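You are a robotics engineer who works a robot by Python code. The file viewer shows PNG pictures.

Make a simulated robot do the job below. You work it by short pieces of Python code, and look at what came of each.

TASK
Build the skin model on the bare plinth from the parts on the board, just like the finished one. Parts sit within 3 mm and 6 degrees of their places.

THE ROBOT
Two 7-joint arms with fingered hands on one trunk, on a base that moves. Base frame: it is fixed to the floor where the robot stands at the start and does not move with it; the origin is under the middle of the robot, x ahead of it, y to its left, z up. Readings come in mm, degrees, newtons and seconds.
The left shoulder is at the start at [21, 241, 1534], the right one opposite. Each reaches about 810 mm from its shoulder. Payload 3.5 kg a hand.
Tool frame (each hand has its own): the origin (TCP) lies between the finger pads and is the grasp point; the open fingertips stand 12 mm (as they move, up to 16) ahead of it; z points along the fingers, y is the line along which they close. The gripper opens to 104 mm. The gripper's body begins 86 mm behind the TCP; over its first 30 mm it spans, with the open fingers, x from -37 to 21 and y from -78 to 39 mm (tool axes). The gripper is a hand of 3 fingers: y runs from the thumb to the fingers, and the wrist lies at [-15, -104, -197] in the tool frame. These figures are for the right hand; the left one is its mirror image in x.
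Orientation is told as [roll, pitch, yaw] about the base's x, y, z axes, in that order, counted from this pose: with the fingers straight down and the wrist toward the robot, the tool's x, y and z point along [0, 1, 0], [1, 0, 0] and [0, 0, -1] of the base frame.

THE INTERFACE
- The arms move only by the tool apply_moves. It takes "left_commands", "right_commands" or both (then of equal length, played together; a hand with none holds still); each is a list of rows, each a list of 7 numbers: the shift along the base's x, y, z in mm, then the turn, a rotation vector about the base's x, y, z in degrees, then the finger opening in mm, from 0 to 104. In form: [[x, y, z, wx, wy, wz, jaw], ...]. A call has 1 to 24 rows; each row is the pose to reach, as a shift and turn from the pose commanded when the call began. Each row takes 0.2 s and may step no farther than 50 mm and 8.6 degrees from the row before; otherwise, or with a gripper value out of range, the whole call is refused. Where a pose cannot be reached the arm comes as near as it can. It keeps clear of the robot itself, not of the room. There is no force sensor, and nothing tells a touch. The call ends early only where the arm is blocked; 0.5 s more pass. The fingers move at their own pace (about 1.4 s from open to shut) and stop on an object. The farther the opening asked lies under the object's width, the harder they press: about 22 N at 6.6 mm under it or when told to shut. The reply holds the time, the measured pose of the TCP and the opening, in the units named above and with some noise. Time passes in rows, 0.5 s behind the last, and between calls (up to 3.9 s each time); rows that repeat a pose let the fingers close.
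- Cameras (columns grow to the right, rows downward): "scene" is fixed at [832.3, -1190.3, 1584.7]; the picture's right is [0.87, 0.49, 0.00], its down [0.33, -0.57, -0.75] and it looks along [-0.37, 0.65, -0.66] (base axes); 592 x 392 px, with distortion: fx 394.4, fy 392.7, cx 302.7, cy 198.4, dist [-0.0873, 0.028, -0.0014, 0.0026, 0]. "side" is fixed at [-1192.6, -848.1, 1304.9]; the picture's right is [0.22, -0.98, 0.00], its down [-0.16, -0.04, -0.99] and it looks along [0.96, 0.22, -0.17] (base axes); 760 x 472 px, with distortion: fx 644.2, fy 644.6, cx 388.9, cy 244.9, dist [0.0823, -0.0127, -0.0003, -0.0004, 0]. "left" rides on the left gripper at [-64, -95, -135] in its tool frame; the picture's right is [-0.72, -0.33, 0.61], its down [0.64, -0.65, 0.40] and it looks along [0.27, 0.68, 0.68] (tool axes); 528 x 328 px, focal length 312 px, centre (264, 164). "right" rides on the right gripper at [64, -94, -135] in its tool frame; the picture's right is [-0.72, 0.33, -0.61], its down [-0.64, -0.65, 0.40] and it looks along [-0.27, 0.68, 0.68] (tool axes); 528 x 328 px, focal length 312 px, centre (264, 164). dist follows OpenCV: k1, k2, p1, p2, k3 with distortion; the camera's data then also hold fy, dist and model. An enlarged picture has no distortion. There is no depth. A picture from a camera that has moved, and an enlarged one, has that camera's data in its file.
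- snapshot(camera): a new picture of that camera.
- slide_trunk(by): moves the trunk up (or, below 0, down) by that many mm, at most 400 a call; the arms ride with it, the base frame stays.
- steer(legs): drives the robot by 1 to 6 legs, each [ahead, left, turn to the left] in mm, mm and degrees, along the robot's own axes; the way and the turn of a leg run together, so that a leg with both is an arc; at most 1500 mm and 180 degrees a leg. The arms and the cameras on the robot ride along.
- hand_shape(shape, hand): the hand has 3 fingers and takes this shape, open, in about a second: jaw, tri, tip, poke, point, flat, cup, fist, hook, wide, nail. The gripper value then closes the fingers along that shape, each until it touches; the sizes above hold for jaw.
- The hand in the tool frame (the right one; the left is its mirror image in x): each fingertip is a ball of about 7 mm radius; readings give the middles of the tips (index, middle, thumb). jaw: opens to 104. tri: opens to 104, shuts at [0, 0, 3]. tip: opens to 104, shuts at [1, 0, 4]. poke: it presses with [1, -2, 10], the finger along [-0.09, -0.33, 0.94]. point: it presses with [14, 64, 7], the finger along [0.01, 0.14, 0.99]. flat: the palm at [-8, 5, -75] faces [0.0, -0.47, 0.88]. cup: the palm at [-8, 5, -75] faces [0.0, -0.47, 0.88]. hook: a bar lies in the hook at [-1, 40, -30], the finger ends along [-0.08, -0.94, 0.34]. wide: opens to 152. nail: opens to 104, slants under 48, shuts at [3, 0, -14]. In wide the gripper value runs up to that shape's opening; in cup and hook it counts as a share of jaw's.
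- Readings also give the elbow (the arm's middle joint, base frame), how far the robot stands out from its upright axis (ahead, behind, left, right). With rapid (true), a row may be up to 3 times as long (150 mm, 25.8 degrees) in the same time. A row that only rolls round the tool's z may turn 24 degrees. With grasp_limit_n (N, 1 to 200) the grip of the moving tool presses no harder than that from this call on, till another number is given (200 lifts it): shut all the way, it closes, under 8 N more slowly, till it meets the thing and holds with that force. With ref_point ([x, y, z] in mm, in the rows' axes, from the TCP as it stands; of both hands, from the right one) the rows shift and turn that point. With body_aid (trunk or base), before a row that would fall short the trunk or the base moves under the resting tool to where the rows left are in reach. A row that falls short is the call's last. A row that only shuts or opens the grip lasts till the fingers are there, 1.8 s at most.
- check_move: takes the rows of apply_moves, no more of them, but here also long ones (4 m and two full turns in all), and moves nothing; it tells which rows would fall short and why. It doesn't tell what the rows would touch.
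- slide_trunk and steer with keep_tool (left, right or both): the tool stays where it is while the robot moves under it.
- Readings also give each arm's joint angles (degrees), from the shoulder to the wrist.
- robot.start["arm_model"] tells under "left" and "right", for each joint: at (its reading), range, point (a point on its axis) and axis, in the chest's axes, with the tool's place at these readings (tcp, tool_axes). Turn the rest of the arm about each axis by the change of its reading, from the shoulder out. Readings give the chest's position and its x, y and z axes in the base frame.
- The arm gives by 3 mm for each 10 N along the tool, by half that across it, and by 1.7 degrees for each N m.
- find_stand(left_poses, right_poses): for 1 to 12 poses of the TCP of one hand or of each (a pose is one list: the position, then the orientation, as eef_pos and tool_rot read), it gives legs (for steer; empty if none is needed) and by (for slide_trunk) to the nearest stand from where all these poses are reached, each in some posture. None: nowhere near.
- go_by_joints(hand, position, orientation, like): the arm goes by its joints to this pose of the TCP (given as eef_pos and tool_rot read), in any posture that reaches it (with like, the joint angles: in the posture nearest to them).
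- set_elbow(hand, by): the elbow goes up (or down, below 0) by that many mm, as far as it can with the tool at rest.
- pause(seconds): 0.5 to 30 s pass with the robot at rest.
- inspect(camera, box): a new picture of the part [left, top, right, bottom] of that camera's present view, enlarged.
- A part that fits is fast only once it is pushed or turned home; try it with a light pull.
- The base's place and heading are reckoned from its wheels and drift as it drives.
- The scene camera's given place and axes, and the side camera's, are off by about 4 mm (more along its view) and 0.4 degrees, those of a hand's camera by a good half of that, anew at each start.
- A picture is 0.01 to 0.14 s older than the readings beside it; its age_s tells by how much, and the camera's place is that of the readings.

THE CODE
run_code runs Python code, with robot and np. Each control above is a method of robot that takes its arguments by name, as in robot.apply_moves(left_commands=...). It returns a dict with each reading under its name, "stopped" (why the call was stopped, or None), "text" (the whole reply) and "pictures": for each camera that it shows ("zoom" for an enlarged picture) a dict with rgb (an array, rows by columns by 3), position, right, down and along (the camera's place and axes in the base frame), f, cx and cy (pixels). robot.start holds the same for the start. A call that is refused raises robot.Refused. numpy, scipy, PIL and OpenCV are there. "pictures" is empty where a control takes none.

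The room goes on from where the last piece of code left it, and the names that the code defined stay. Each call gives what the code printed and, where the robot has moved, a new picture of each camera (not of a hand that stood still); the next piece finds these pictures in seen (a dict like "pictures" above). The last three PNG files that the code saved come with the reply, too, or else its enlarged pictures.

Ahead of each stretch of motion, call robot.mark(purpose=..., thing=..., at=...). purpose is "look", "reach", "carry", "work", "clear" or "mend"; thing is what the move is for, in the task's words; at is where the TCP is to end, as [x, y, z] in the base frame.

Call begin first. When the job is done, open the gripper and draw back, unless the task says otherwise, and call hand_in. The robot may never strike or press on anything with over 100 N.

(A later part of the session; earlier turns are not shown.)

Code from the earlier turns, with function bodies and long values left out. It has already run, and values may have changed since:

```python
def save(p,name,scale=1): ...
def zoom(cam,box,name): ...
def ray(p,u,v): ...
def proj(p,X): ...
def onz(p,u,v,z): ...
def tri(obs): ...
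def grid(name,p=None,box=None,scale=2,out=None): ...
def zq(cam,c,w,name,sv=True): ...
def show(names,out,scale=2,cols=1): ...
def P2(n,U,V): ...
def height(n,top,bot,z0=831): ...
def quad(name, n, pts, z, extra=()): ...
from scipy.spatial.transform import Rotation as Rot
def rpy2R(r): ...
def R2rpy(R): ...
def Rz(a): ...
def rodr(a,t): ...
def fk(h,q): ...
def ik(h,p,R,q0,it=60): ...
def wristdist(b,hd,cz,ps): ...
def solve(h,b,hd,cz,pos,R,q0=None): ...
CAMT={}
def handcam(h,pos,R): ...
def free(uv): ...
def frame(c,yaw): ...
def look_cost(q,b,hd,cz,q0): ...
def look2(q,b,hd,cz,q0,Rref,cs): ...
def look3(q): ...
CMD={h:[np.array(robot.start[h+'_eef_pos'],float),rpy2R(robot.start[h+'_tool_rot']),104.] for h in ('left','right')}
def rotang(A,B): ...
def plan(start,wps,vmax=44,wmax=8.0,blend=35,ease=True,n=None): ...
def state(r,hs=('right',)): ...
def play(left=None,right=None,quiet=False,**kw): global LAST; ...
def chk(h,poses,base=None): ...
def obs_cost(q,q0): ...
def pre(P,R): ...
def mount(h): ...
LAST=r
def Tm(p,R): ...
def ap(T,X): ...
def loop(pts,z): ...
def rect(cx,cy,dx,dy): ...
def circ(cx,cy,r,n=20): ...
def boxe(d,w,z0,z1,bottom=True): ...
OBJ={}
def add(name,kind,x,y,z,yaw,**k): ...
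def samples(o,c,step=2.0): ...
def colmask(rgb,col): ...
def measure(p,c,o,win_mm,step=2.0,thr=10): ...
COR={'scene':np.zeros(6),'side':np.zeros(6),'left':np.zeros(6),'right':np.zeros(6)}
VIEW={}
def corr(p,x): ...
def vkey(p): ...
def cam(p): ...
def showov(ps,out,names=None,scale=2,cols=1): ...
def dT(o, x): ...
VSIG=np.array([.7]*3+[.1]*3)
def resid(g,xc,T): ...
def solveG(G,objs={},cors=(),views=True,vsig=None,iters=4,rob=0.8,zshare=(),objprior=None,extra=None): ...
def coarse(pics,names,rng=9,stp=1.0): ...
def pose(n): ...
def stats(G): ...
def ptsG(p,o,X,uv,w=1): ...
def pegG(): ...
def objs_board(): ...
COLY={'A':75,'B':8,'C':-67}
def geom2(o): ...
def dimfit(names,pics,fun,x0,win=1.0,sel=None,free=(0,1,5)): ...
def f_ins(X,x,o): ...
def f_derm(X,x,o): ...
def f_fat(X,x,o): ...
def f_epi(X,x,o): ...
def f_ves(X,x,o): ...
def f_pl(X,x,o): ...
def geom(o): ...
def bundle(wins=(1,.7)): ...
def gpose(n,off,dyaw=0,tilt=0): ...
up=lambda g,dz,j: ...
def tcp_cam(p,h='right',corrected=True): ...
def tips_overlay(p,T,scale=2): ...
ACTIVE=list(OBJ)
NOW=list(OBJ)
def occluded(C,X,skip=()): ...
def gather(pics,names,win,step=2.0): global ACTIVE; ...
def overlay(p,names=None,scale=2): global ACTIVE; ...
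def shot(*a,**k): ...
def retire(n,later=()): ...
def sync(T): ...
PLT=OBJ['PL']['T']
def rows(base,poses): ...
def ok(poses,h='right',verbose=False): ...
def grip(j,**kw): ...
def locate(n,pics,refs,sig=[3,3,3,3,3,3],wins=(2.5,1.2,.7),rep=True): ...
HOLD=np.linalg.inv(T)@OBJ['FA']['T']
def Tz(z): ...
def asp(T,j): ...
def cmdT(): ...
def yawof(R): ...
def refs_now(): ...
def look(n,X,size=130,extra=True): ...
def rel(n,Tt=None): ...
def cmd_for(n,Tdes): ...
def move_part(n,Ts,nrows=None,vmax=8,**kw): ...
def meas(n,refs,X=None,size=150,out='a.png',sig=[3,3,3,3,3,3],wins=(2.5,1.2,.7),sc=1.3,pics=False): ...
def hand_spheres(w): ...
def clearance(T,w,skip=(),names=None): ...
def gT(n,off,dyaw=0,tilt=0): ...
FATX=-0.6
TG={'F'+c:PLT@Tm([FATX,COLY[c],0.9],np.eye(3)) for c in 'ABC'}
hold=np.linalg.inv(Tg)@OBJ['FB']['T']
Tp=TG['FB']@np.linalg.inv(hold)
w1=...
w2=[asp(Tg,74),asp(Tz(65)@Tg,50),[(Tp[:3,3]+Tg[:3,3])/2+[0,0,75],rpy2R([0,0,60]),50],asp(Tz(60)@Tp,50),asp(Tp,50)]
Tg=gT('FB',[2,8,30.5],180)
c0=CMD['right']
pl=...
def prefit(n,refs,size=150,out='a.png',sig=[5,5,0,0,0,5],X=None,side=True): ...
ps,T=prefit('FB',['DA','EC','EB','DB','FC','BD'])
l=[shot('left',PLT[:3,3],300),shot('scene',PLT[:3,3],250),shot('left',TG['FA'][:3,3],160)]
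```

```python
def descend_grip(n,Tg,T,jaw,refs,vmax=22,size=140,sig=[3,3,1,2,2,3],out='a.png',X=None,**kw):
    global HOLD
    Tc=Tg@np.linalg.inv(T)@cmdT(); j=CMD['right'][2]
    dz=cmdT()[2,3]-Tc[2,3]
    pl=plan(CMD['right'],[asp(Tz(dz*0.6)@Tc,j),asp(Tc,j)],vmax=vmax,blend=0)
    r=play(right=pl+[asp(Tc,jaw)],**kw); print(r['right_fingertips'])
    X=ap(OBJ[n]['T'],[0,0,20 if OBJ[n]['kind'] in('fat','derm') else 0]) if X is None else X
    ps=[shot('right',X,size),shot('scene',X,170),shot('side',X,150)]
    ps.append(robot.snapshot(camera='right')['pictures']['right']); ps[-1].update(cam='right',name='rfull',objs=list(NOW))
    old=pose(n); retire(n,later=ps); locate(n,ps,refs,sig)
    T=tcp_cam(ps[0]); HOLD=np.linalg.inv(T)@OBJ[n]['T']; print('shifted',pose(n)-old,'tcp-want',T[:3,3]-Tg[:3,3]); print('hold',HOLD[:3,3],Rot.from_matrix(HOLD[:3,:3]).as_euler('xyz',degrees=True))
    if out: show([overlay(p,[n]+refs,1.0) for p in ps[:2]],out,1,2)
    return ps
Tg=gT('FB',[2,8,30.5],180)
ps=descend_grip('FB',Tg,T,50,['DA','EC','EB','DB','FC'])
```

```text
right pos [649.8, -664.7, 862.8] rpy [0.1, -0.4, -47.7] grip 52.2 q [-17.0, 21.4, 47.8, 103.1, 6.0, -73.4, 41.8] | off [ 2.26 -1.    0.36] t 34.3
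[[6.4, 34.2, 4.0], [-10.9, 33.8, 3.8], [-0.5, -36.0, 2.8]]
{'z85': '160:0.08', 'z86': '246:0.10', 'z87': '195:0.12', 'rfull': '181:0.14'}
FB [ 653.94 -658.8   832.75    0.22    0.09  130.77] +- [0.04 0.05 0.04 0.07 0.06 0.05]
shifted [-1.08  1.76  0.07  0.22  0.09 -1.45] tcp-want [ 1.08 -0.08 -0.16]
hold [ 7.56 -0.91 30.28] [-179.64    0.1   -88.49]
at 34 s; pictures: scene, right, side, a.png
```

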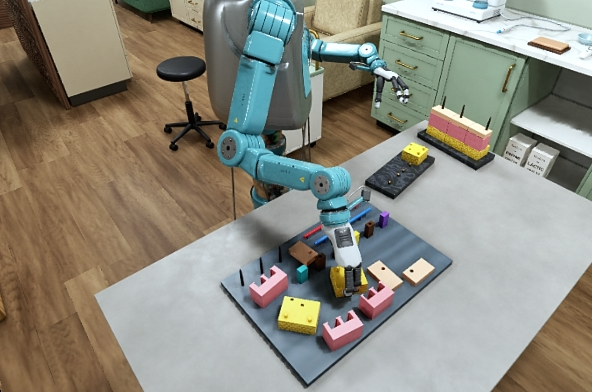

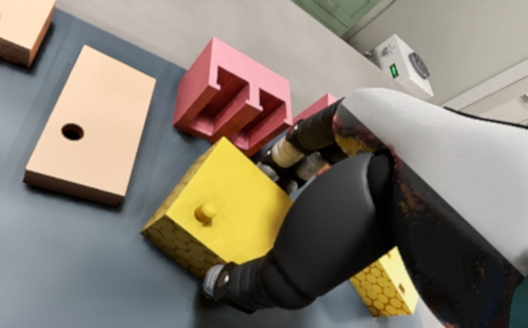

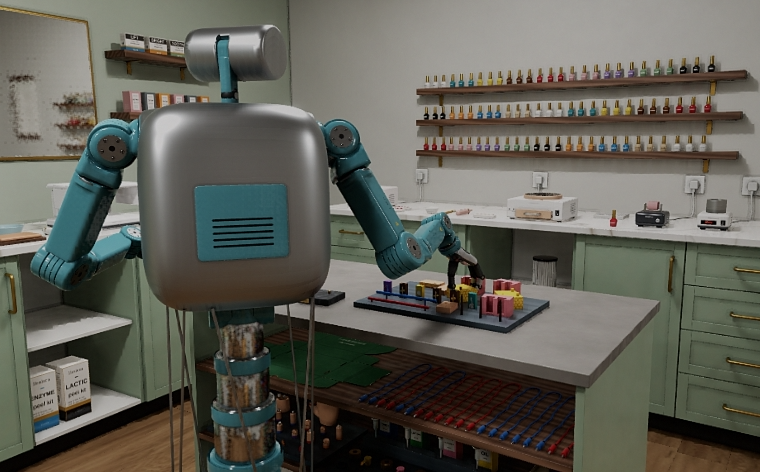

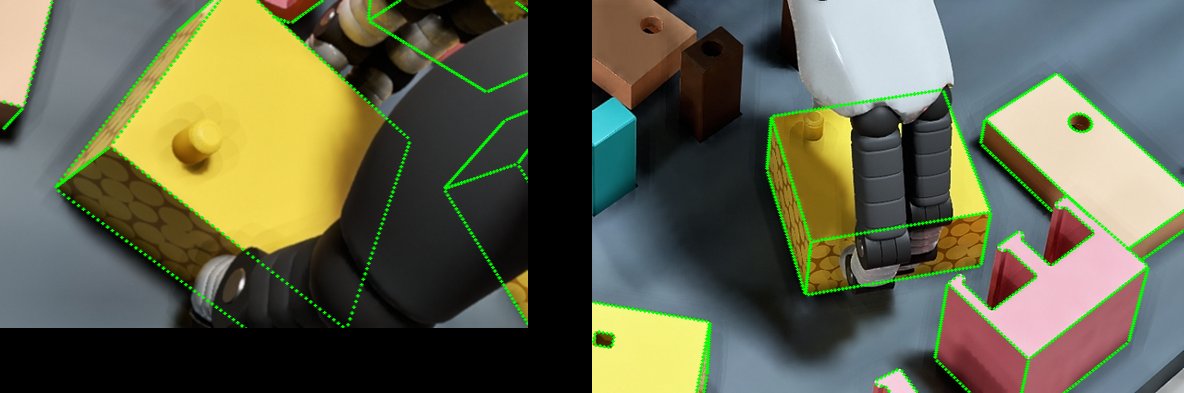

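```python
def Tt(x=0,y=0,z=0): return Tm([x,y,z],np.eye(3))
def carry(n,Thover,thing,lift=50,mid=None,drop=30,midyaw=None,zmid=None,blend=25,first=None):
    H=Thover@np.linalg.inv(HOLD); c0=CMD['right']; j=c0[2]
    y0=yawof(c0[1]); y1=yawof(H[:3,:3]); ym=(y0+y1)/2 if midyaw is None else midyaw
    zm=zmid or max(c0[0][2]+lift,H[2,3]+drop)+8
    pm=(c0[0]+H[:3,3])/2; pm[2]=zm
    pre_=[]; st=c0
    if first:   # a slow straight start, out of a pocket
        pre_=[[c0[0]+[0,0,z],c0[1],j] for z in first]; st=pre_[-1]
    wps=[[c0[0]+[0,0,lift],c0[1],j],[pm,rpy2R([0,0,ym]),j],asp(Tz(drop)@H,j),asp(H,j)]
    pl=pre_+plan(st,wps,blend=blend)
    if not ok(pl): raise RuntimeError('reach')
    robot.mark(purpose='carry',thing=thing,at=(TG[n]@np.linalg.inv(HOLD))[:3,3].tolist())
    r=play(right=pl)
    f=robot.snapshot(camera='right')['pictures']['right']; f['cam']='right'
    Ta=tcp_cam(f,corrected=False); Ta[:3,3]=(Ta[:3,3]+r['right_eef_pos'])/2
    OBJ[n]['T']=Ta@HOLD
    return r
r=carry('FB',TG['FB']@Tt(0,-4.5,16),'middle fat block',lift=62,drop=42)
ps=meas('FB',['PL','FA'],sc=1.1)
```

```text
right pos [618.5, -162.6, 884.3] rpy [0.4, 0.0, 168.9] grip 53.2 q [54.0, 26.4, -53.7, 61.9, 86.0, -100.7, -111.4] | off [ 0.72 -0.55 -1.28] t 41.6
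{'z88': '182:0.10', 'z89': '274:0.20', 'z90': '211:0.14', 'z91': '216:0.19', 'rfull': '194:0.20'}
FB [ 620.06 -167.16  854.08    1.47   -0.3   -12.14] +- [0.05 0.06 0.04 0.05 0.07 0.06]
rel [ 2.26 -1.27 14.73  1.47 -0.3   0.24]
at 42 s; pictures: scene, right, side, a.png
```

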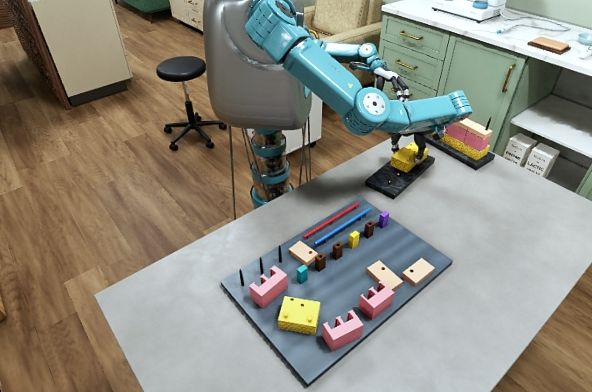

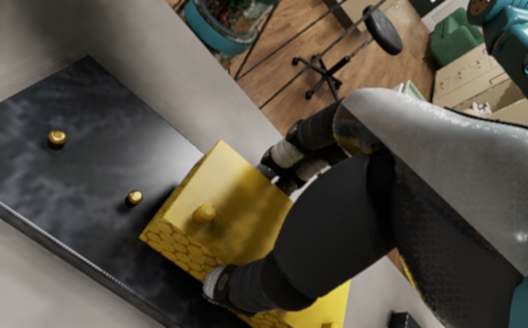

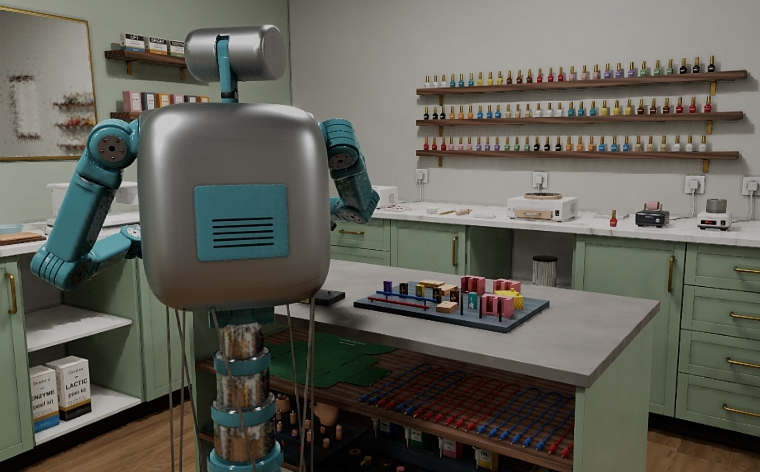

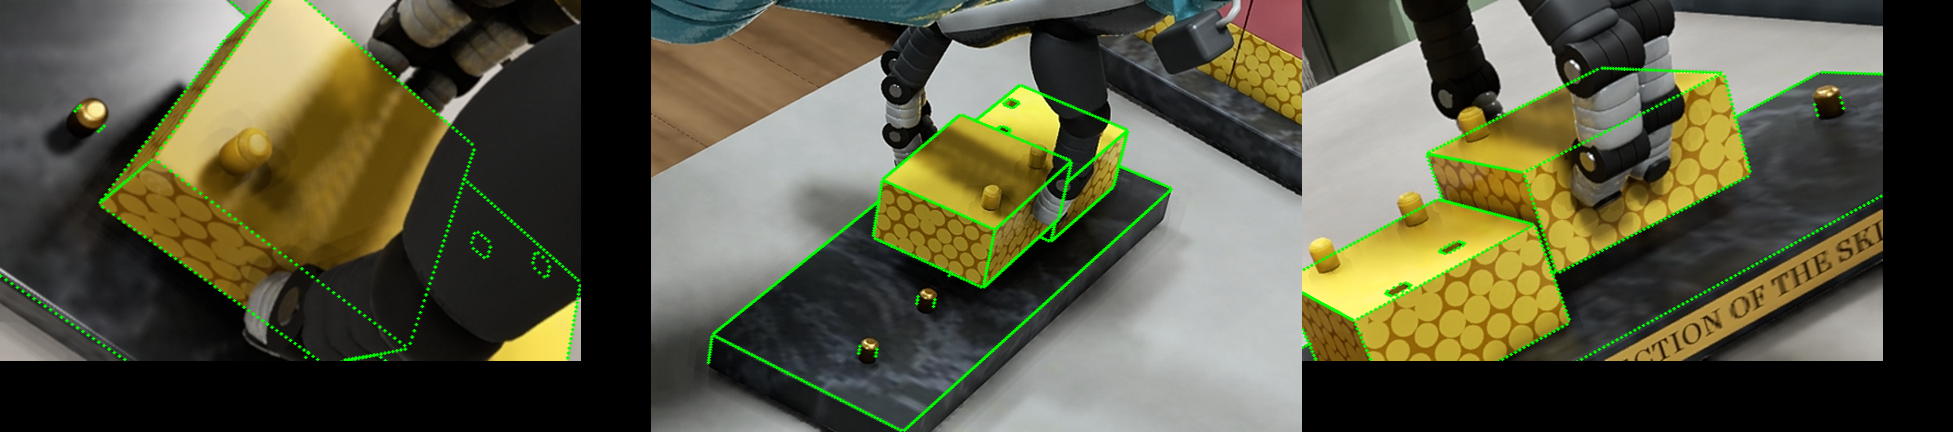

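```python
r=move_part('FB',[Tz(11)@TG['FB']],nrows=2)
ps=meas('FB',['PL','FA'],out=None,wins=(2,1,.6)); e=rel('FB')
if np.hypot(*e[:2])<1.0 and np.abs(e[3:]).max()<0.7:
    r=move_part('FB',[Tz(8.5)@TG['FB'],Tz(-1)@TG['FB']],vmax=3.5); OBJ['FB']['T']=TG['FB'].copy()
    ps=meas('FB',['PL','FA'],sc=1.0,wins=(2,1,.6))
```

```text
right pos [617.3, -159.5, 881.0] rpy [1.9, -0.5, 169.0] grip 53.2 q [54.6, 24.7, -54.3, 59.4, 85.6, -101.3, -111.4] | off [ 1.09  0.06 -0.75] t 42.4
{'z92': '80:0.22', 'z93': '274:0.21', 'z94': '209:0.14', 'z95': '213:0.20', 'rfull': '124:0.55'}
FB [ 617.15 -164.59  851.     -0.08    0.43  -12.16] +- [0.06 0.08 0.04 0.07 0.08 0.07]
rel [-1.13  0.61 11.65 -0.08  0.43  0.22]
at 42 s; pictures: scene, right, side, 221_zoom.png, 223_zoom.png, 225_zoom.png
```

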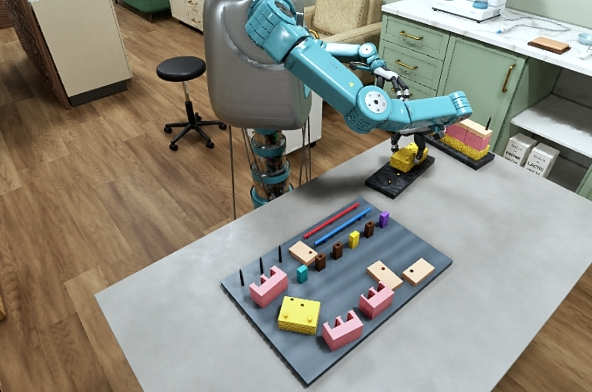

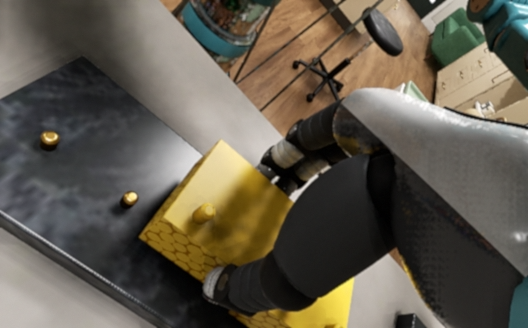

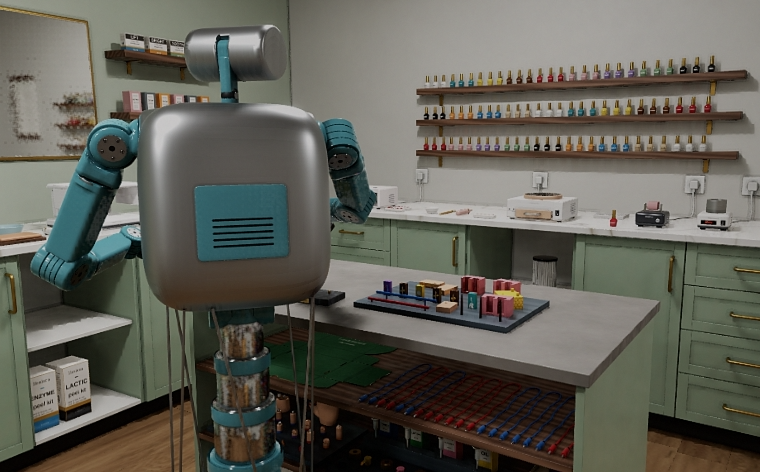

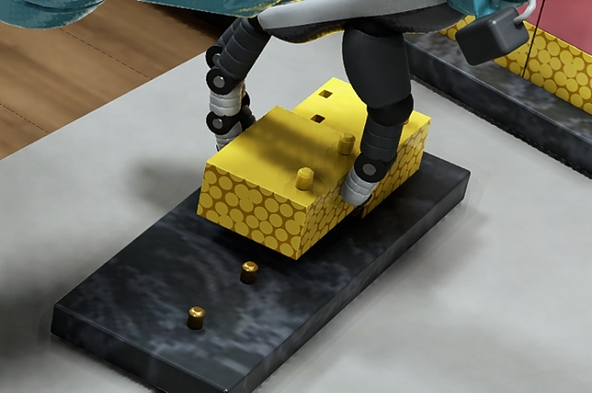

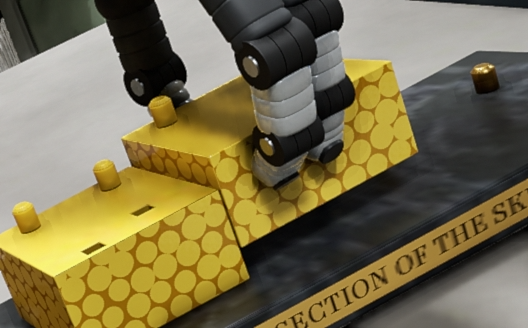

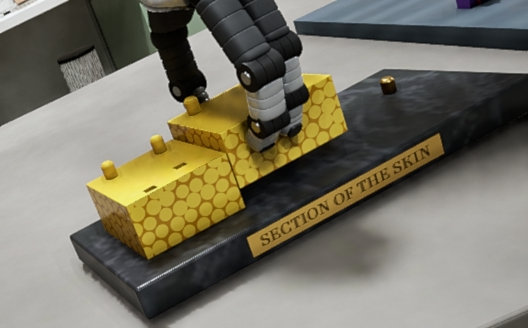

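```python
def camT(p):
    c=cam(p); return Tm(c['position'],np.array([c['right'],c['down'],c['along']]).T)
def setview(p,Tc):
    c=corr(p,np.zeros(6)); A=np.array([c['right'],c['down'],c['along']]).T
    x=np.r_[A.T@(Tc[:3,3]-c['position']),np.degrees(Rot.from_matrix(A.T@Tc[:3,:3]).as_rotvec())]; VIEW[vkey(p)]=x-COR[p['cam']]
def mountT():
    t,A=CAMT['right']; U,_,Vt=np.linalg.svd(A); A=U@Vt; x=COR['right']
    return Tm(t+A@x[:3],A@Rot.from_rotvec(np.radians(x[3:])).as_matrix())
LEFTT=camT(ps[2])
def meas(n,refs,X=None,size=150,out='a.png',sig=[3,3,3,3,3,3],wins=(2.5,1.2,.7),sc=1.0,held=True):
    global HOLD,LEFTT
    X=ap(OBJ[n]['T'],[0,0,10]) if X is None else X
    ps=look(n,X,size); T0=OBJ[n]['T'].copy()
    setview(ps[2],LEFTT)
    for win in(2.5,1.2): solveG(gather(ps[2:4],refs,win),rob=1.5,vsig=VSIG*1.5)
    for win in wins[:2]: solveG(gather(ps[1:4],refs+[n],win,1.5),{n:[3,3,3,1,1,1] if max(sig)>=1 else sig},rob=1.5,objprior={n:T0})
    if held: setview(ps[0],OBJ[n]['T']@np.linalg.inv(HOLD)@mountT())
    G=locate(n,ps,refs,sig,wins); LEFTT=camT(ps[2])
    if held:
        H2=np.linalg.inv(tcp_cam(ps[0]))@OBJ[n]['T']; D=np.linalg.inv(HOLD)@H2; HOLD=H2
        print('slip in hand',D[:3,3],Rot.from_matrix(D[:3,:3]).as_euler('xyz',degrees=True),'view',VIEW[vkey(ps[0])])
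    print('rel',rel(n))
    if out: show([overlay(p,[n]+refs,sc) for p in ps[:3]],out,1,3)
    return ps
r=move_part('FB',[TG['FB']@Tt(-0.2,0,9),TG['FB']@Tt(-0.2,0,-1)],vmax=3.5); OBJ['FB']['T']=TG['FB'].copy()
ps=meas('FB',['PL','FA'])
```

```text
right pos [616.7, -161.3, 870.2] rpy [1.8, 0.2, 168.5] grip 53.2 q [53.9, 24.4, -54.6, 58.2, 84.5, -99.8, -112.3] | off [-0.07 -0.95  1.12] t 43.8
{'z96': '148:0.18', 'z97': '270:0.35', 'z98': '200:0.16', 'z99': '207:0.20', 'rfull': '176:0.26'}
FB [ 619.13 -165.75  839.15   -0.51   -0.5   -12.4 ] +- [0.06 0.07 0.04 0.06 0.08 0.07]
slip in hand [-0.02  0.99 -1.15] [ 1.03 -0.11  0.64] view [ 1.79  2.53 -0.93 -0.08 -0.03  0.12]
rel [ 1.05 -0.09 -0.19 -0.51 -0.5  -0.03]
at 44 s; pictures: scene, right, side, a.png
```

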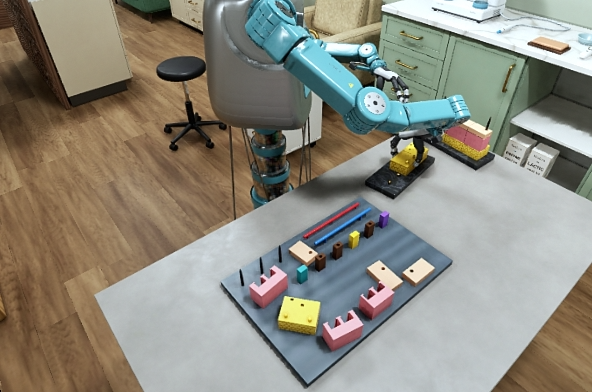

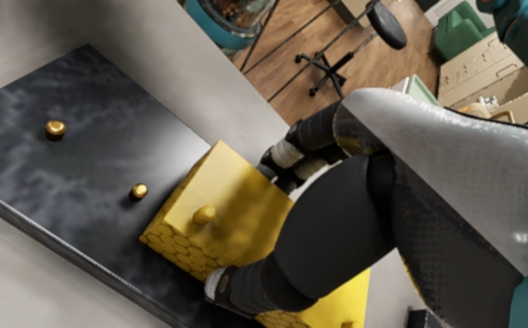

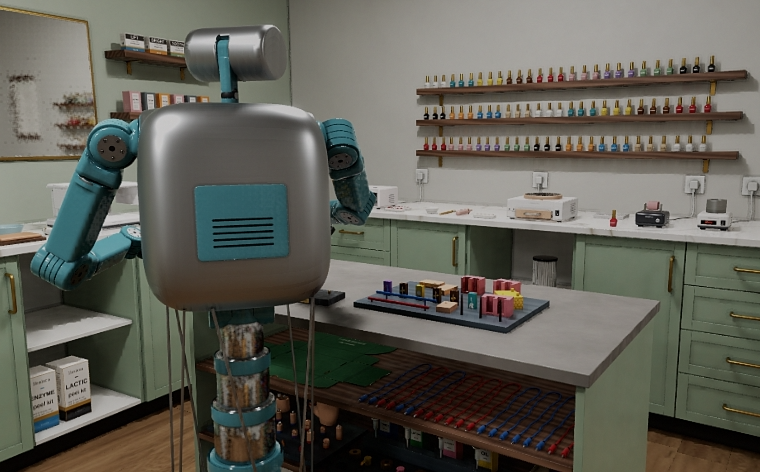

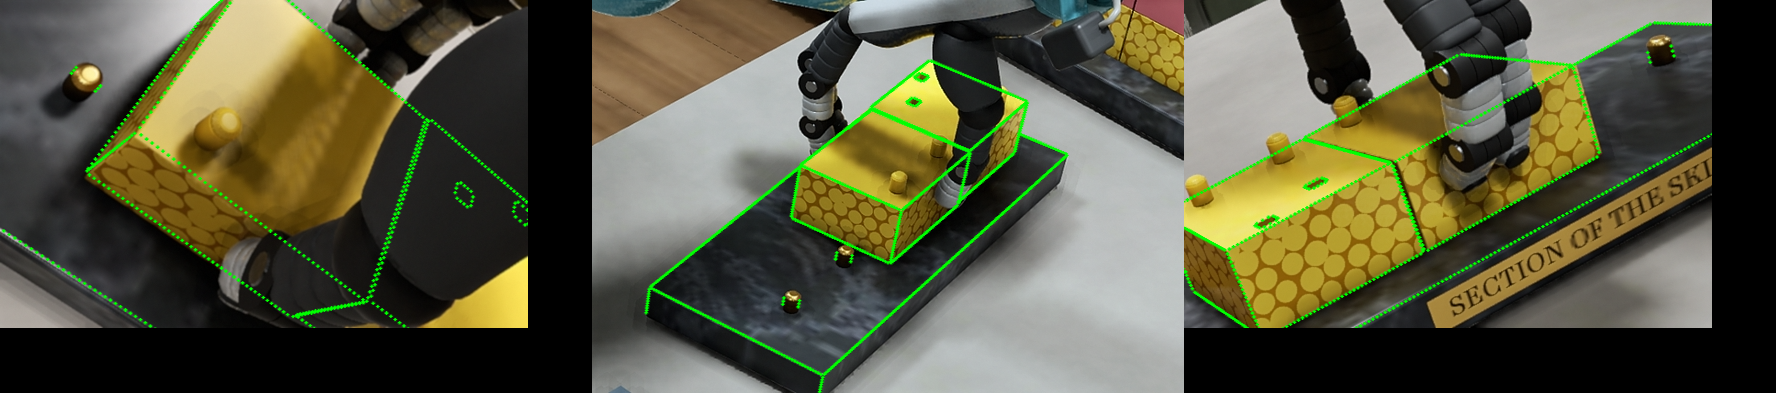

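```python
HIST=[]
def goto_pick(n,Tg,w,thing,last,open_to=None,rise=48,zmid=None,hover=44,midyaw=None,blend=25):
    robot.mark(purpose='clear',thing=last,at=(CMD['right'][0]+[0,0,rise]).tolist())
    c0=CMD['right']; o=open_to or w; c1=[c0[0],c0[1],o]
    pm=(c0[0]+Tg[:3,3])/2; pm[2]=zmid or max(c0[0][2]+rise,Tg[2,3]+hover+18)+8
    ym=(yawof(c0[1])+yawof(Tg[:3,:3]))/2 if midyaw is None else midyaw
    pl=plan(c1,[[c0[0]+[0,0,rise],c0[1],o],[pm,rpy2R([0,0,ym]),w],asp(Tz(hover+18)@Tg,w),asp(Tz(hover)@Tg,w)],blend=blend)
    if not ok(pl+[asp(Tg,w)]): raise RuntimeError('reach')
    grip(o,quiet=True)
    robot.mark(purpose='reach',thing=thing,at=Tg[:3,3].tolist())
    return play(right=pl)
def recheck(names,refs,out=None):
    """where the placed parts stand, from the scene and left cameras"""
    global LEFTT
    X=np.mean([OBJ[n]['T'][:3,3] for n in names],0)+[0,0,15]
    ps=[shot('left',PLT[:3,3]+[0,0,40],330),shot('scene',X,170),shot('left',X,170)]
    setview(ps[0],LEFTT)
    for win in(2,1): solveG(gather(ps,refs,win),rob=1.2,vsig=VSIG*1.5)
    T0={n:OBJ[n]['T'].copy() for n in names}
    for win in(1.5,.8,.6): G=gather(ps,refs+names,win,1.5); solveG(G,{n:[1.5,1.5,1.5,.5,.5,1.5] for n in names},objprior=T0,vsig=VSIG*1.5)
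    LEFTT=camT(ps[0])
    for n in names: print('placed',n,rel(n))
    if out: show([overlay(p,names,1.0) for p in ps[1:3]],out,1,2)
    return ps
VSIG=np.array([1.1]*3+[.13]*3)
OBJ['PL']['wt']=0.15
Tg=gT('FC',[-1,2,29]); print(clearance(Tg,78))
r=goto_pick('FC',Tg,76,'wide fat block','middle fat block',open_to=74)
ps,T=prefit('FC',['DB','DC','DA','teal','BD'])
_=recheck(['FB'],['PL','FA'])
```

```text
{'FC': 6.0}
right pos [604.9, -794.6, 904.8] rpy [0.0, 0.3, -71.5] grip 75.6 q [-61.2, 125.3, -50.1, 93.0, 164.9, 16.4, 59.5] | off [ 0.32 -1.91 -0.88] t 52.9
{'z100': '233:0.07', 'z101': '292:0.07', 'z102': '195:0.14', 'rfull': '258:0.16'}
FC moved [-0.04  0.07  0.    0.   -0.   -0.01] | tcp-cmd [-0.73 -1.49 -0.01] [0.05 0.49 0.01] view [ 2.05  0.58  0.72 -0.17 -0.1  -0.12]
placed FB [ 0.74 -0.01 -0.33 -0.44 -0.21  0.11]
at 53 s; pictures: scene, right, side, a.png
```

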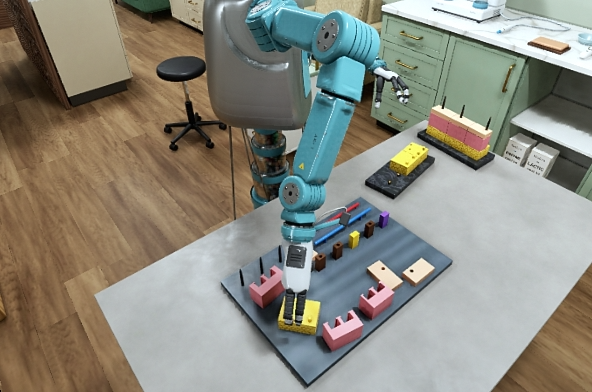

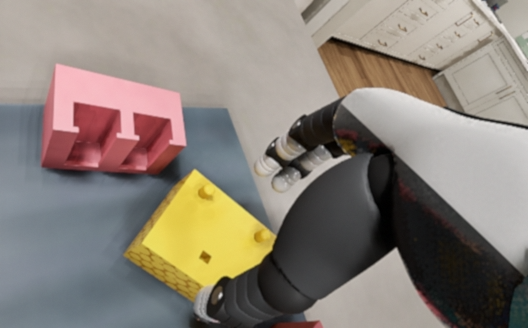

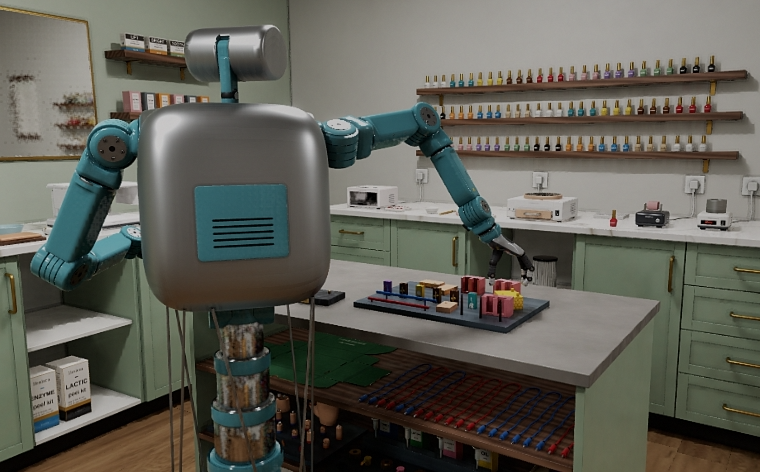

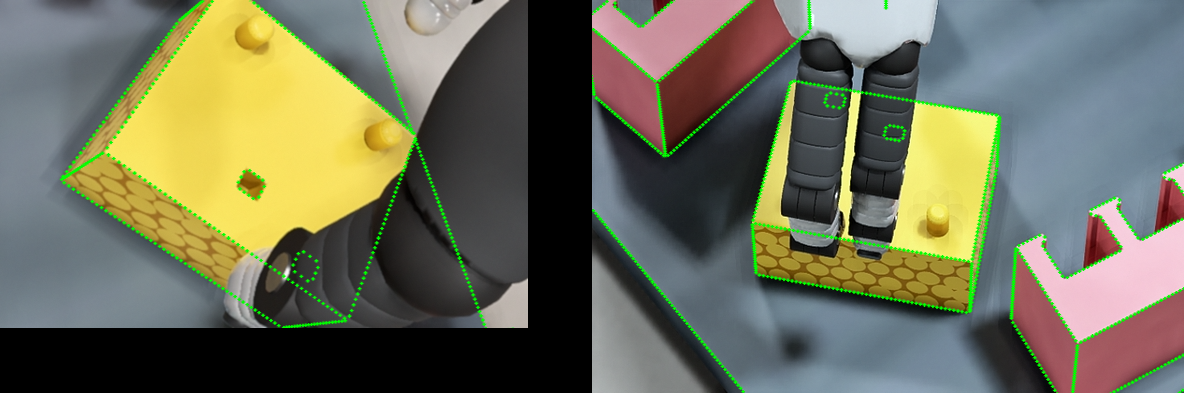

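```python
print(LAST['text'].split('right_eef_pos')[1])
Tg=gT('FC',[-1,2,29]); hold=np.linalg.inv(Tg)@OBJ['FC']['T']; Tp=TG['FC']@np.linalg.inv(hold)
test=plan(CMD['right'],[asp(Tg,76),asp(Tz(62)@Tg,50),[(Tp[:3,3]+Tg[:3,3])/2+[0,0,70],rpy2R([0,0,-42]),50],asp(Tz(55)@Tp,50),asp(Tp,50)])
ok(test,verbose=True)
ps_=recheck(['FA','FB'],['PL']); show([overlay(p,['FA','FB'],1.6) for p in ps_[1:3]],'a.png',1,2)
```

```text
: [604.9, -794.6, 904.8]
right_tool_rot: [0.0, 0.3, -71.5]
right_grip_width: 75.6
right_shape: jaw
right_fingertips: [[6.2, 45.2, 3.3], [-10.1, 44.4, 4.0], [0.6, -45.7, 2.5]]
right_joint angles: [-61.2, 125.3, -50.1, 93.0, 164.9, 16.4, 59.5]
right_elbow: [557.8, -544.4, 1337.2]
right joints allow a turn about the tool's z of: [10.0, -110.0]
trunk travel left (down, up): [-383.0, 371.0]
robot x, y, heading: [135.5, -209.4, 30.1]
stands out: [487.0, 240.0, 443.0, 809.0]
chest position: [158.7, -196.5, 1288.9]
chest axes: [[0.8634, 0.4995, -0.0707], [-0.5008, 0.8656, 0.0001], [0.0613, 0.0353, 0.9975]]
right hand would fall short: row 2, 7, 8, 9, 10, 11, 12, 13, 14, 15, 16, 17, 18 (row 2: joint 1, 5 at its end (1 is at the shoulder); short by 14.0 mm and 0.0 degrees; another posture of the arm reaches the last pose; with body_aid the robot looks for a place from which the rows are in reach)
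placed FA [ 0.16 -0.38 -0.04  0.01  0.16  0.2 ]
placed FB [ 0.83 -0.28 -0.33 -0.36 -0.05  0.28]
at 53 s; pictures: scene, side, a.png
```

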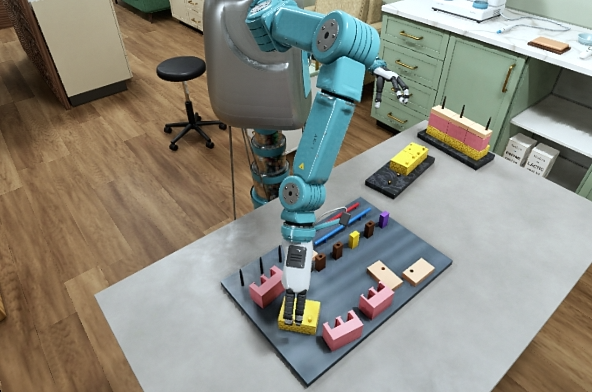

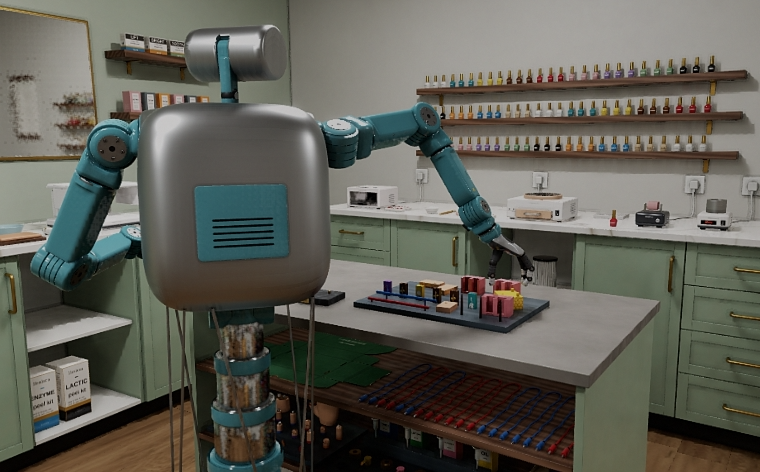

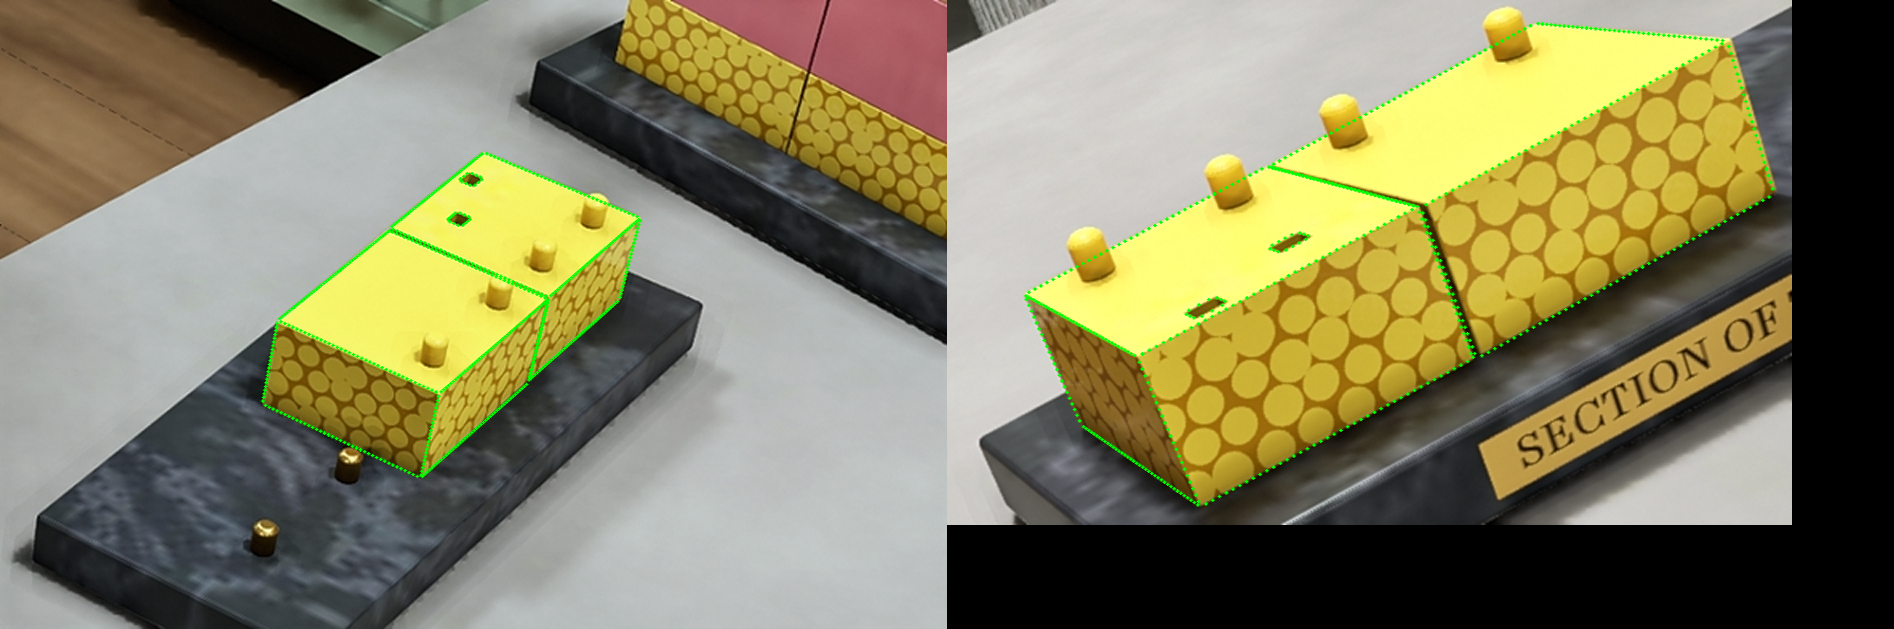

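```python
def chestT(): return Tm(LAST['chest position'],np.array(LAST['chest axes']).T)
q=np.array(LAST['right_joint angles']); Cw=chestT()
P0,R0_,_,_=fk('right',q); print(ap(Cw,P0),R2rpy(Cw[:3,:3]@R0_))
for sg in(1,-1):
    qq=q.copy(); prev=None
    for i in range(140):
        P,Rc,ax,pt=fk('right',qq); J=np.vstack([np.cross(ax,P-pt).T/200,ax.T]); v=np.linalg.svd(J)[2][-1]
        v*=np.sign(v@prev) if prev is not None else sg*np.sign(v[4]); prev=v
        e=np.r_[(P0-P)/200,Rot.from_matrix(R0_@Rc.T).as_rotvec()]
        qq=qq+2.5*v+np.degrees(np.linalg.pinv(J)@e)
        if i%14==0: print(sg,qq.round(),ap(Cw,pt[3]).round())
def ikw(P,R,q0):
    Ci=np.linalg.inv(Cw); return ik('right',ap(Ci,P),Ci[:3,:3]@R,q0)
qn=ikw(CMD['right'][0],CMD['right'][1],[-17,25,60,95,5,-80,45])[0]; print('normal',qn)
for s in np.linspace(0,1,11):
    P,Rc,_,pt=fk('right',q*(1-s)+qn*s); print(round(s,1),ap(Cw,P).round(),R2rpy(Cw[:3,:3]@Rc).round(),ap(Cw,pt[3]).round())
```

```text
[ 604.94 -791.98  905.49] [  0.17   0.4  -71.46]
1 [-60. 125. -50.  93. 166.  16.  58.] [ 556. -544. 1336.]
1 [-51. 121. -51.  93. 186.  16.  31.] [ 537. -568. 1350.]
1 [-38. 116. -55.  93. 204.  18.   4.] [ 515. -592. 1358.]
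1 [-20. 112. -63.  93. 218.  23. -19.] [ 485. -620. 1362.]
1 [  5. 108. -77.  93. 224.  29. -36.] [ 451. -646. 1357.]
1 [ 33. 108. -94.  93. 226.  36. -48.] [ 419. -666. 1344.]
1 [  60.  110. -111.   93.  226.   43.  -59.] [ 385. -682. 1323.]
1 [  88.  116. -125.   93.  223.   52.  -71.] [ 346. -694. 1286.]
1 [ 114.  126. -130.   93.  216.   63.  -87.] [ 304. -691. 1223.]
1 [ 136.  138. -127.   93.  205.   74. -106.] [ 283. -660. 1143.]
-1 [-62. 126. -50.  93. 164.  17.  61.] [ 556. -544. 1336.]
-1 [-73. 131. -51.  93. 146.  21.  89.] [ 573. -515. 1313.]
-1 [-88. 140. -54.  93. 135.  30. 115.] [ 588. -475. 1268.]
-1 [-107.  149.  -62.   93.  134.   44.  138.] [ 582. -435. 1193.]
-1 [-127.  157.  -73.   93.  140.   59.  157.] [ 542. -420. 1112.]
-1 [-147.  161.  -86.   93.  151.   71.  176.] [ 477. -437. 1048.]
-1 [-168.  160.  -99.   93.  164.   79.  196.] [ 404. -481. 1018.]
-1 [-188.  155. -111.   93.  179.   82.  217.] [ 338. -543. 1026.]
-1 [-207.  147. -121.   93.  194.   79.  238.] [ 295. -608. 1072.]
-1 [-228.  136. -128.   93.  207.   72.  258.] [ 283. -661. 1144.]
normal [-15.21  27.57  65.    93.14   4.04 -81.37  44.83]
0.0 [ 605. -792.  905.] [  0.   0. -71.] [ 556. -544. 1336.]
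0.1 [ 579. -692.  838.] [ -1.  20. -65.] [ 532. -582. 1324.]
0.2 [ 576. -597.  812.] [  5.  34. -53.] [ 506. -613. 1305.]
0.3 [ 593. -525.  814.] [ 15.  39. -35.] [ 478. -637. 1281.]
0.4 [ 626. -484.  831.] [ 24.  35. -20.] [ 450. -653. 1252.]
0.5 [ 671. -476.  856.] [ 25.  26. -14.] [ 423. -661. 1219.]
0.6 [ 717. -502.  884.] [ 22.  16. -15.] [ 397. -661. 1183.]
0.7 [ 748. -561.  913.] [ 17.   7. -22.] [ 373. -652. 1146.]
0.8 [ 747. -644.  932.] [ 12.   0. -35.] [ 351. -634. 1109.]
0.9 [ 699. -730.  931.] [  7.  -2. -52.] [ 332. -607. 1074.]
1.0 [ 605. -793.  906.] [  0.  -0. -72.] [ 315. -572. 1042.]
at 53 s; pictures: none, as the robot has not moved
```

```python
c0=CMD['right']; pl=plan(c0,[[c0[0]+[0,0,95],c0[1],76]])
if ok(pl):
    robot.mark(purpose='mend',thing='arm posture, to reach the wide fat block',at=(c0[0]+[0,0,95]).tolist())
    r=play(right=pl)
    Pn=Tg[:3,3]+[0,0,135]; qn=ikw(Pn,Tg[:3,:3],[-17,25,60,95,5,-80,45]); print(qn)
    try:
        r=robot.go_by_joints(hand='right',position=Pn.tolist(),orientation=R2rpy(Tg[:3,:3]).tolist(),like=qn[0].round(1).tolist()); LAST=r
        CMD['right']=[Pn.copy(),Tg[:3,:3].copy(),76]; state(r); print(r['stopped'],r['right_elbow'])
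    except robot.Refused as e: print('refused',e)
```

```text
right pos [605.0, -792.3, 999.6] rpy [0.1, 0.3, -71.3] grip 75.6 q [-39.2, 134.4, -68.3, 102.2, 147.6, 11.3, 69.4] | off [ 0.42  0.39 -1.08] t 54.0
(array([-17.93,  34.8 ,  70.37, 101.74,   9.49, -96.04,  43.28]), np.float64(0.019570055673385073), np.float64(18.962588528186174))
right pos [604.7, -792.4, 996.4] rpy [0.3, 0.0, -71.6] grip 75.6 q [-16.9, 34.2, 70.6, 102.0, 8.7, -96.3, 42.4] | off [ 0.17  0.22 -0.28] t 58.7
None [328.4, -598.5, 1067.4]
at 59 s; pictures: scene, right, side
```

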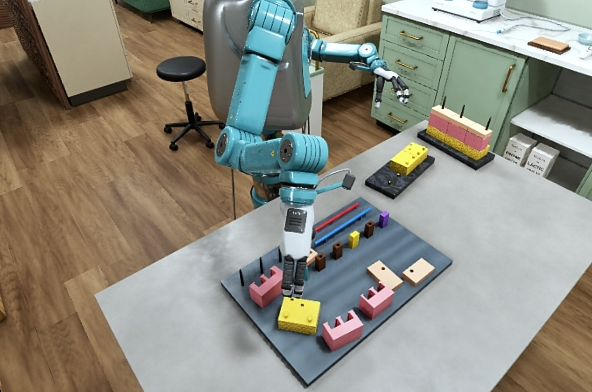

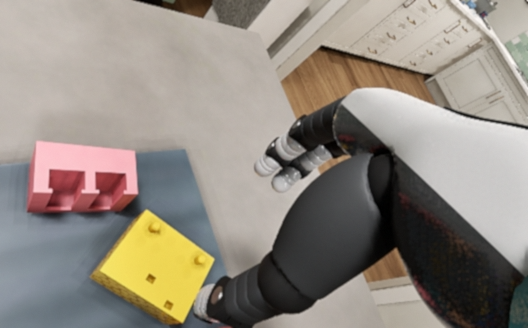

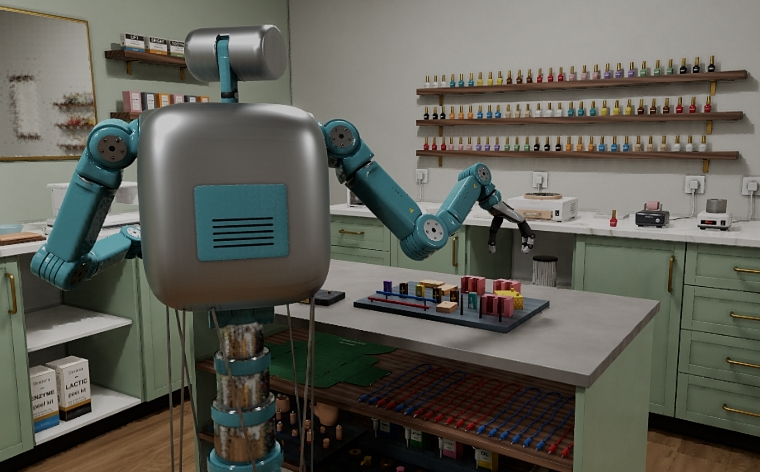

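```python
_samples0=samples
def samples(o,c,step=2.0):
    X,Tn=_samples0(o,c,step)
    if len(X) and o['kind'] in('fat','derm','epi','box') and not o.get('fixed'):
        W=ap(o['T'],X); keep=np.ones(len(X),bool)
        for n in ACTIVE:
            u=OBJ[n]
            if u is o or u['kind']!=o['kind'] or np.linalg.norm(u['T'][:3,3]-o['T'][:3,3])>110: continue
            Pl=ap(np.linalg.inv(u['T']),W); lo_=u['Bx'][:,0].min(0); hi_=u['Bx'][:,1].max(0)
            keep&=np.linalg.norm(np.maximum(np.maximum(lo_-Pl,Pl-hi_),0),axis=1)>3
        X,Tn=X[keep],Tn[keep]
    return X,Tn
def audit(names=None):
    ps=[shot('scene',X,200) for X in([740,-560,840],[690,-740,850],[580,-500,840],[540,-740,850])]
    out={}
    for n in names or [n for n in NOW if n[0]!='M' and n not in('PL','BD') and OBJ[n]['T'][1,3]<-350]:
        G=gather(ps,[n],1.5)
        if not G: out[n]='unseen'; continue
        r_=np.concatenate([resid(g,COR['scene'],OBJ[n]['T'])/g['sc'] for g in G]); out[n]='%d/%d %.2f'%(len(r_),sum(g['ntot'] for g in G),np.median(np.abs(r_)))
    print(out)
audit()
# all right-hand views so far: the mean of their corrections belongs to the mount
ks=[k for k in VIEW if k[0]=='right']; V=np.array([VIEW[k] for k in ks]); print(V.round(1)); 
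for n in('FA','FB'):
    p_=pose(n); OBJ[n]['T']=Tm([p_[0],p_[1],TG[n][2,3]-0.1],Rz(p_[5]))
def recheck(names,refs,out=None,flat=True):
    global LEFTT
    X=np.mean([OBJ[n]['T'][:3,3] for n in names],0)+[0,0,15]; sz=170 if len(names)<3 else 260
    ps=[shot('left',PLT[:3,3]+[0,0,40],330),shot('scene',X,170),shot('left',X,sz)]
    setview(ps[0],LEFTT)
    for win in(2,1): solveG(gather(ps,refs+names,win),rob=1.2)
    T0={n:OBJ[n]['T'].copy() for n in names}
    for win in(1.5,.8,.6): G=gather(ps,refs+names,win,1.5); solveG(G,{n:[1.5,1.5,.1,.03,.03,1.5] if flat is True else [1.5,1.5,3,1,1,1.5] for n in names},objprior=T0)
    LEFTT=camT(ps[0])
    for n in names: print('placed',n,rel(n))
    stats(G)
    if out: show([overlay(p,names,1.0) for p in ps[1:3]],out,1,2)
    return ps
_=recheck(['FA','FB'],['PL'])
ps,T=prefit('FC',['DB','DC','DA','teal','BD'],out=None,size=200)
Tg=gT('FC',[-1,2,29])
robot.mark(purpose='reach',thing='wide fat block',at=Tg[:3,3].tolist())
ps=descend_grip('FC',Tg,T,50,['DB','DC','DA'],vmax=34)
```

```text
{'FC': '277/277 0.07', 'DC': '237/279 0.09', 'DB': '232/234 0.06', 'DA': '378/380 0.08', 'EA': '90/157 0.08', 'EC': '190/200 0.14', 'EB': '191/200 0.19', 'purple': '93/95 0.16', 'br1': '107/115 0.07', 'yellow': '131/133 0.08', 'br2': '118/129 0.11', 'br3': '169/175 0.07', 'teal': '26/95 0.41', 'h1': '23/23 0.07', 'h2': '30/30 0.10', 'h3': '25/25 0.04', 'red': '159/198 0.06', 'blue': '220/222 0.05'}
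[[ 0.1  0.1  0.4  0.  -0.   0. ]
 [ 0.3  0.1 -0.5 -0.1  0.  -0. ]
 [-0.5 -0.2  0.1  0.   0.  -0. ]
 [ 0.4  1.  -0.9  0.  -0.1 -0.1]
 [ 0.6  0.6 -1.1 -0.1 -0.1 -0.1]
 [ 1.3 -0.1  1.5 -0.   0.1 -0.1]
 [ 1.2 -0.3  0.4  0.   0.2 -0. ]
 [ 1.9 -0.3  2.  -0.1  0.1 -0. ]
 [ 0.6 -0.3  0.4 -0.1 -0.1 -0. ]
 [ 2.2  0.5 -0.5 -0.1 -0.1 -0. ]
 [ 2.6  0.8 -0.2  0.1  0.  -0.1]
 [ 0.1 -1.1 -2.8 -0.1 -0.  -0.2]
 [ 1.8  2.5 -0.9 -0.1 -0.   0.1]
 [ 2.1  0.6  0.7 -0.2 -0.1 -0.1]]
placed FA [ 0.23 -0.09 -0.08 -0.02  0.02  0.05]
placed FB [ 0.74 -0.79 -0.2   0.   -0.01  0.94]
{'z113': '790:0.12', 'z114': '806:0.16', 'z115': '584:0.08'}
{'z116': '356:0.09', 'z117': '353:0.09', 'z118': '188:0.14', 'rfull': '322:0.22'}
FC moved [ 0.06 -0.09  0.    0.   -0.    0.01] | tcp-cmd [-0.82 -0.97 -0.01] [ 0.13  0.21 -0.01] view [ 1.55  1.07  2.13 -0.19 -0.1  -0.07]
right pos [605.2, -791.4, 860.7] rpy [0.1, -0.2, -71.6] grip 53.2 q [-13.8, 25.0, 62.5, 87.5, 1.3, -73.8, 46.5] | off [-0.22  0.33 -0.98] t 61.4
[[5.4, 35.2, 4.1], [-10.7, 34.5, 3.8], [-0.1, -33.6, 2.7]]
{'z119': '181:0.08', 'z120': '254:0.07', 'z121': '163:0.16', 'rfull': '237:0.15'}
FC [ 602.68 -793.2   832.81   -0.09    0.07  -71.82] +- [0.04 0.05 0.04 0.08 0.07 0.05]
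shifted [-0.34  1.08  0.13 -0.09  0.07 -0.3 ] tcp-want [-0.76  0.18 -0.13]
hold [-1.36  0.18 28.74] [179.84  -0.26  90.41]
at 61 s; pictures: scene, right, side, a.png
```

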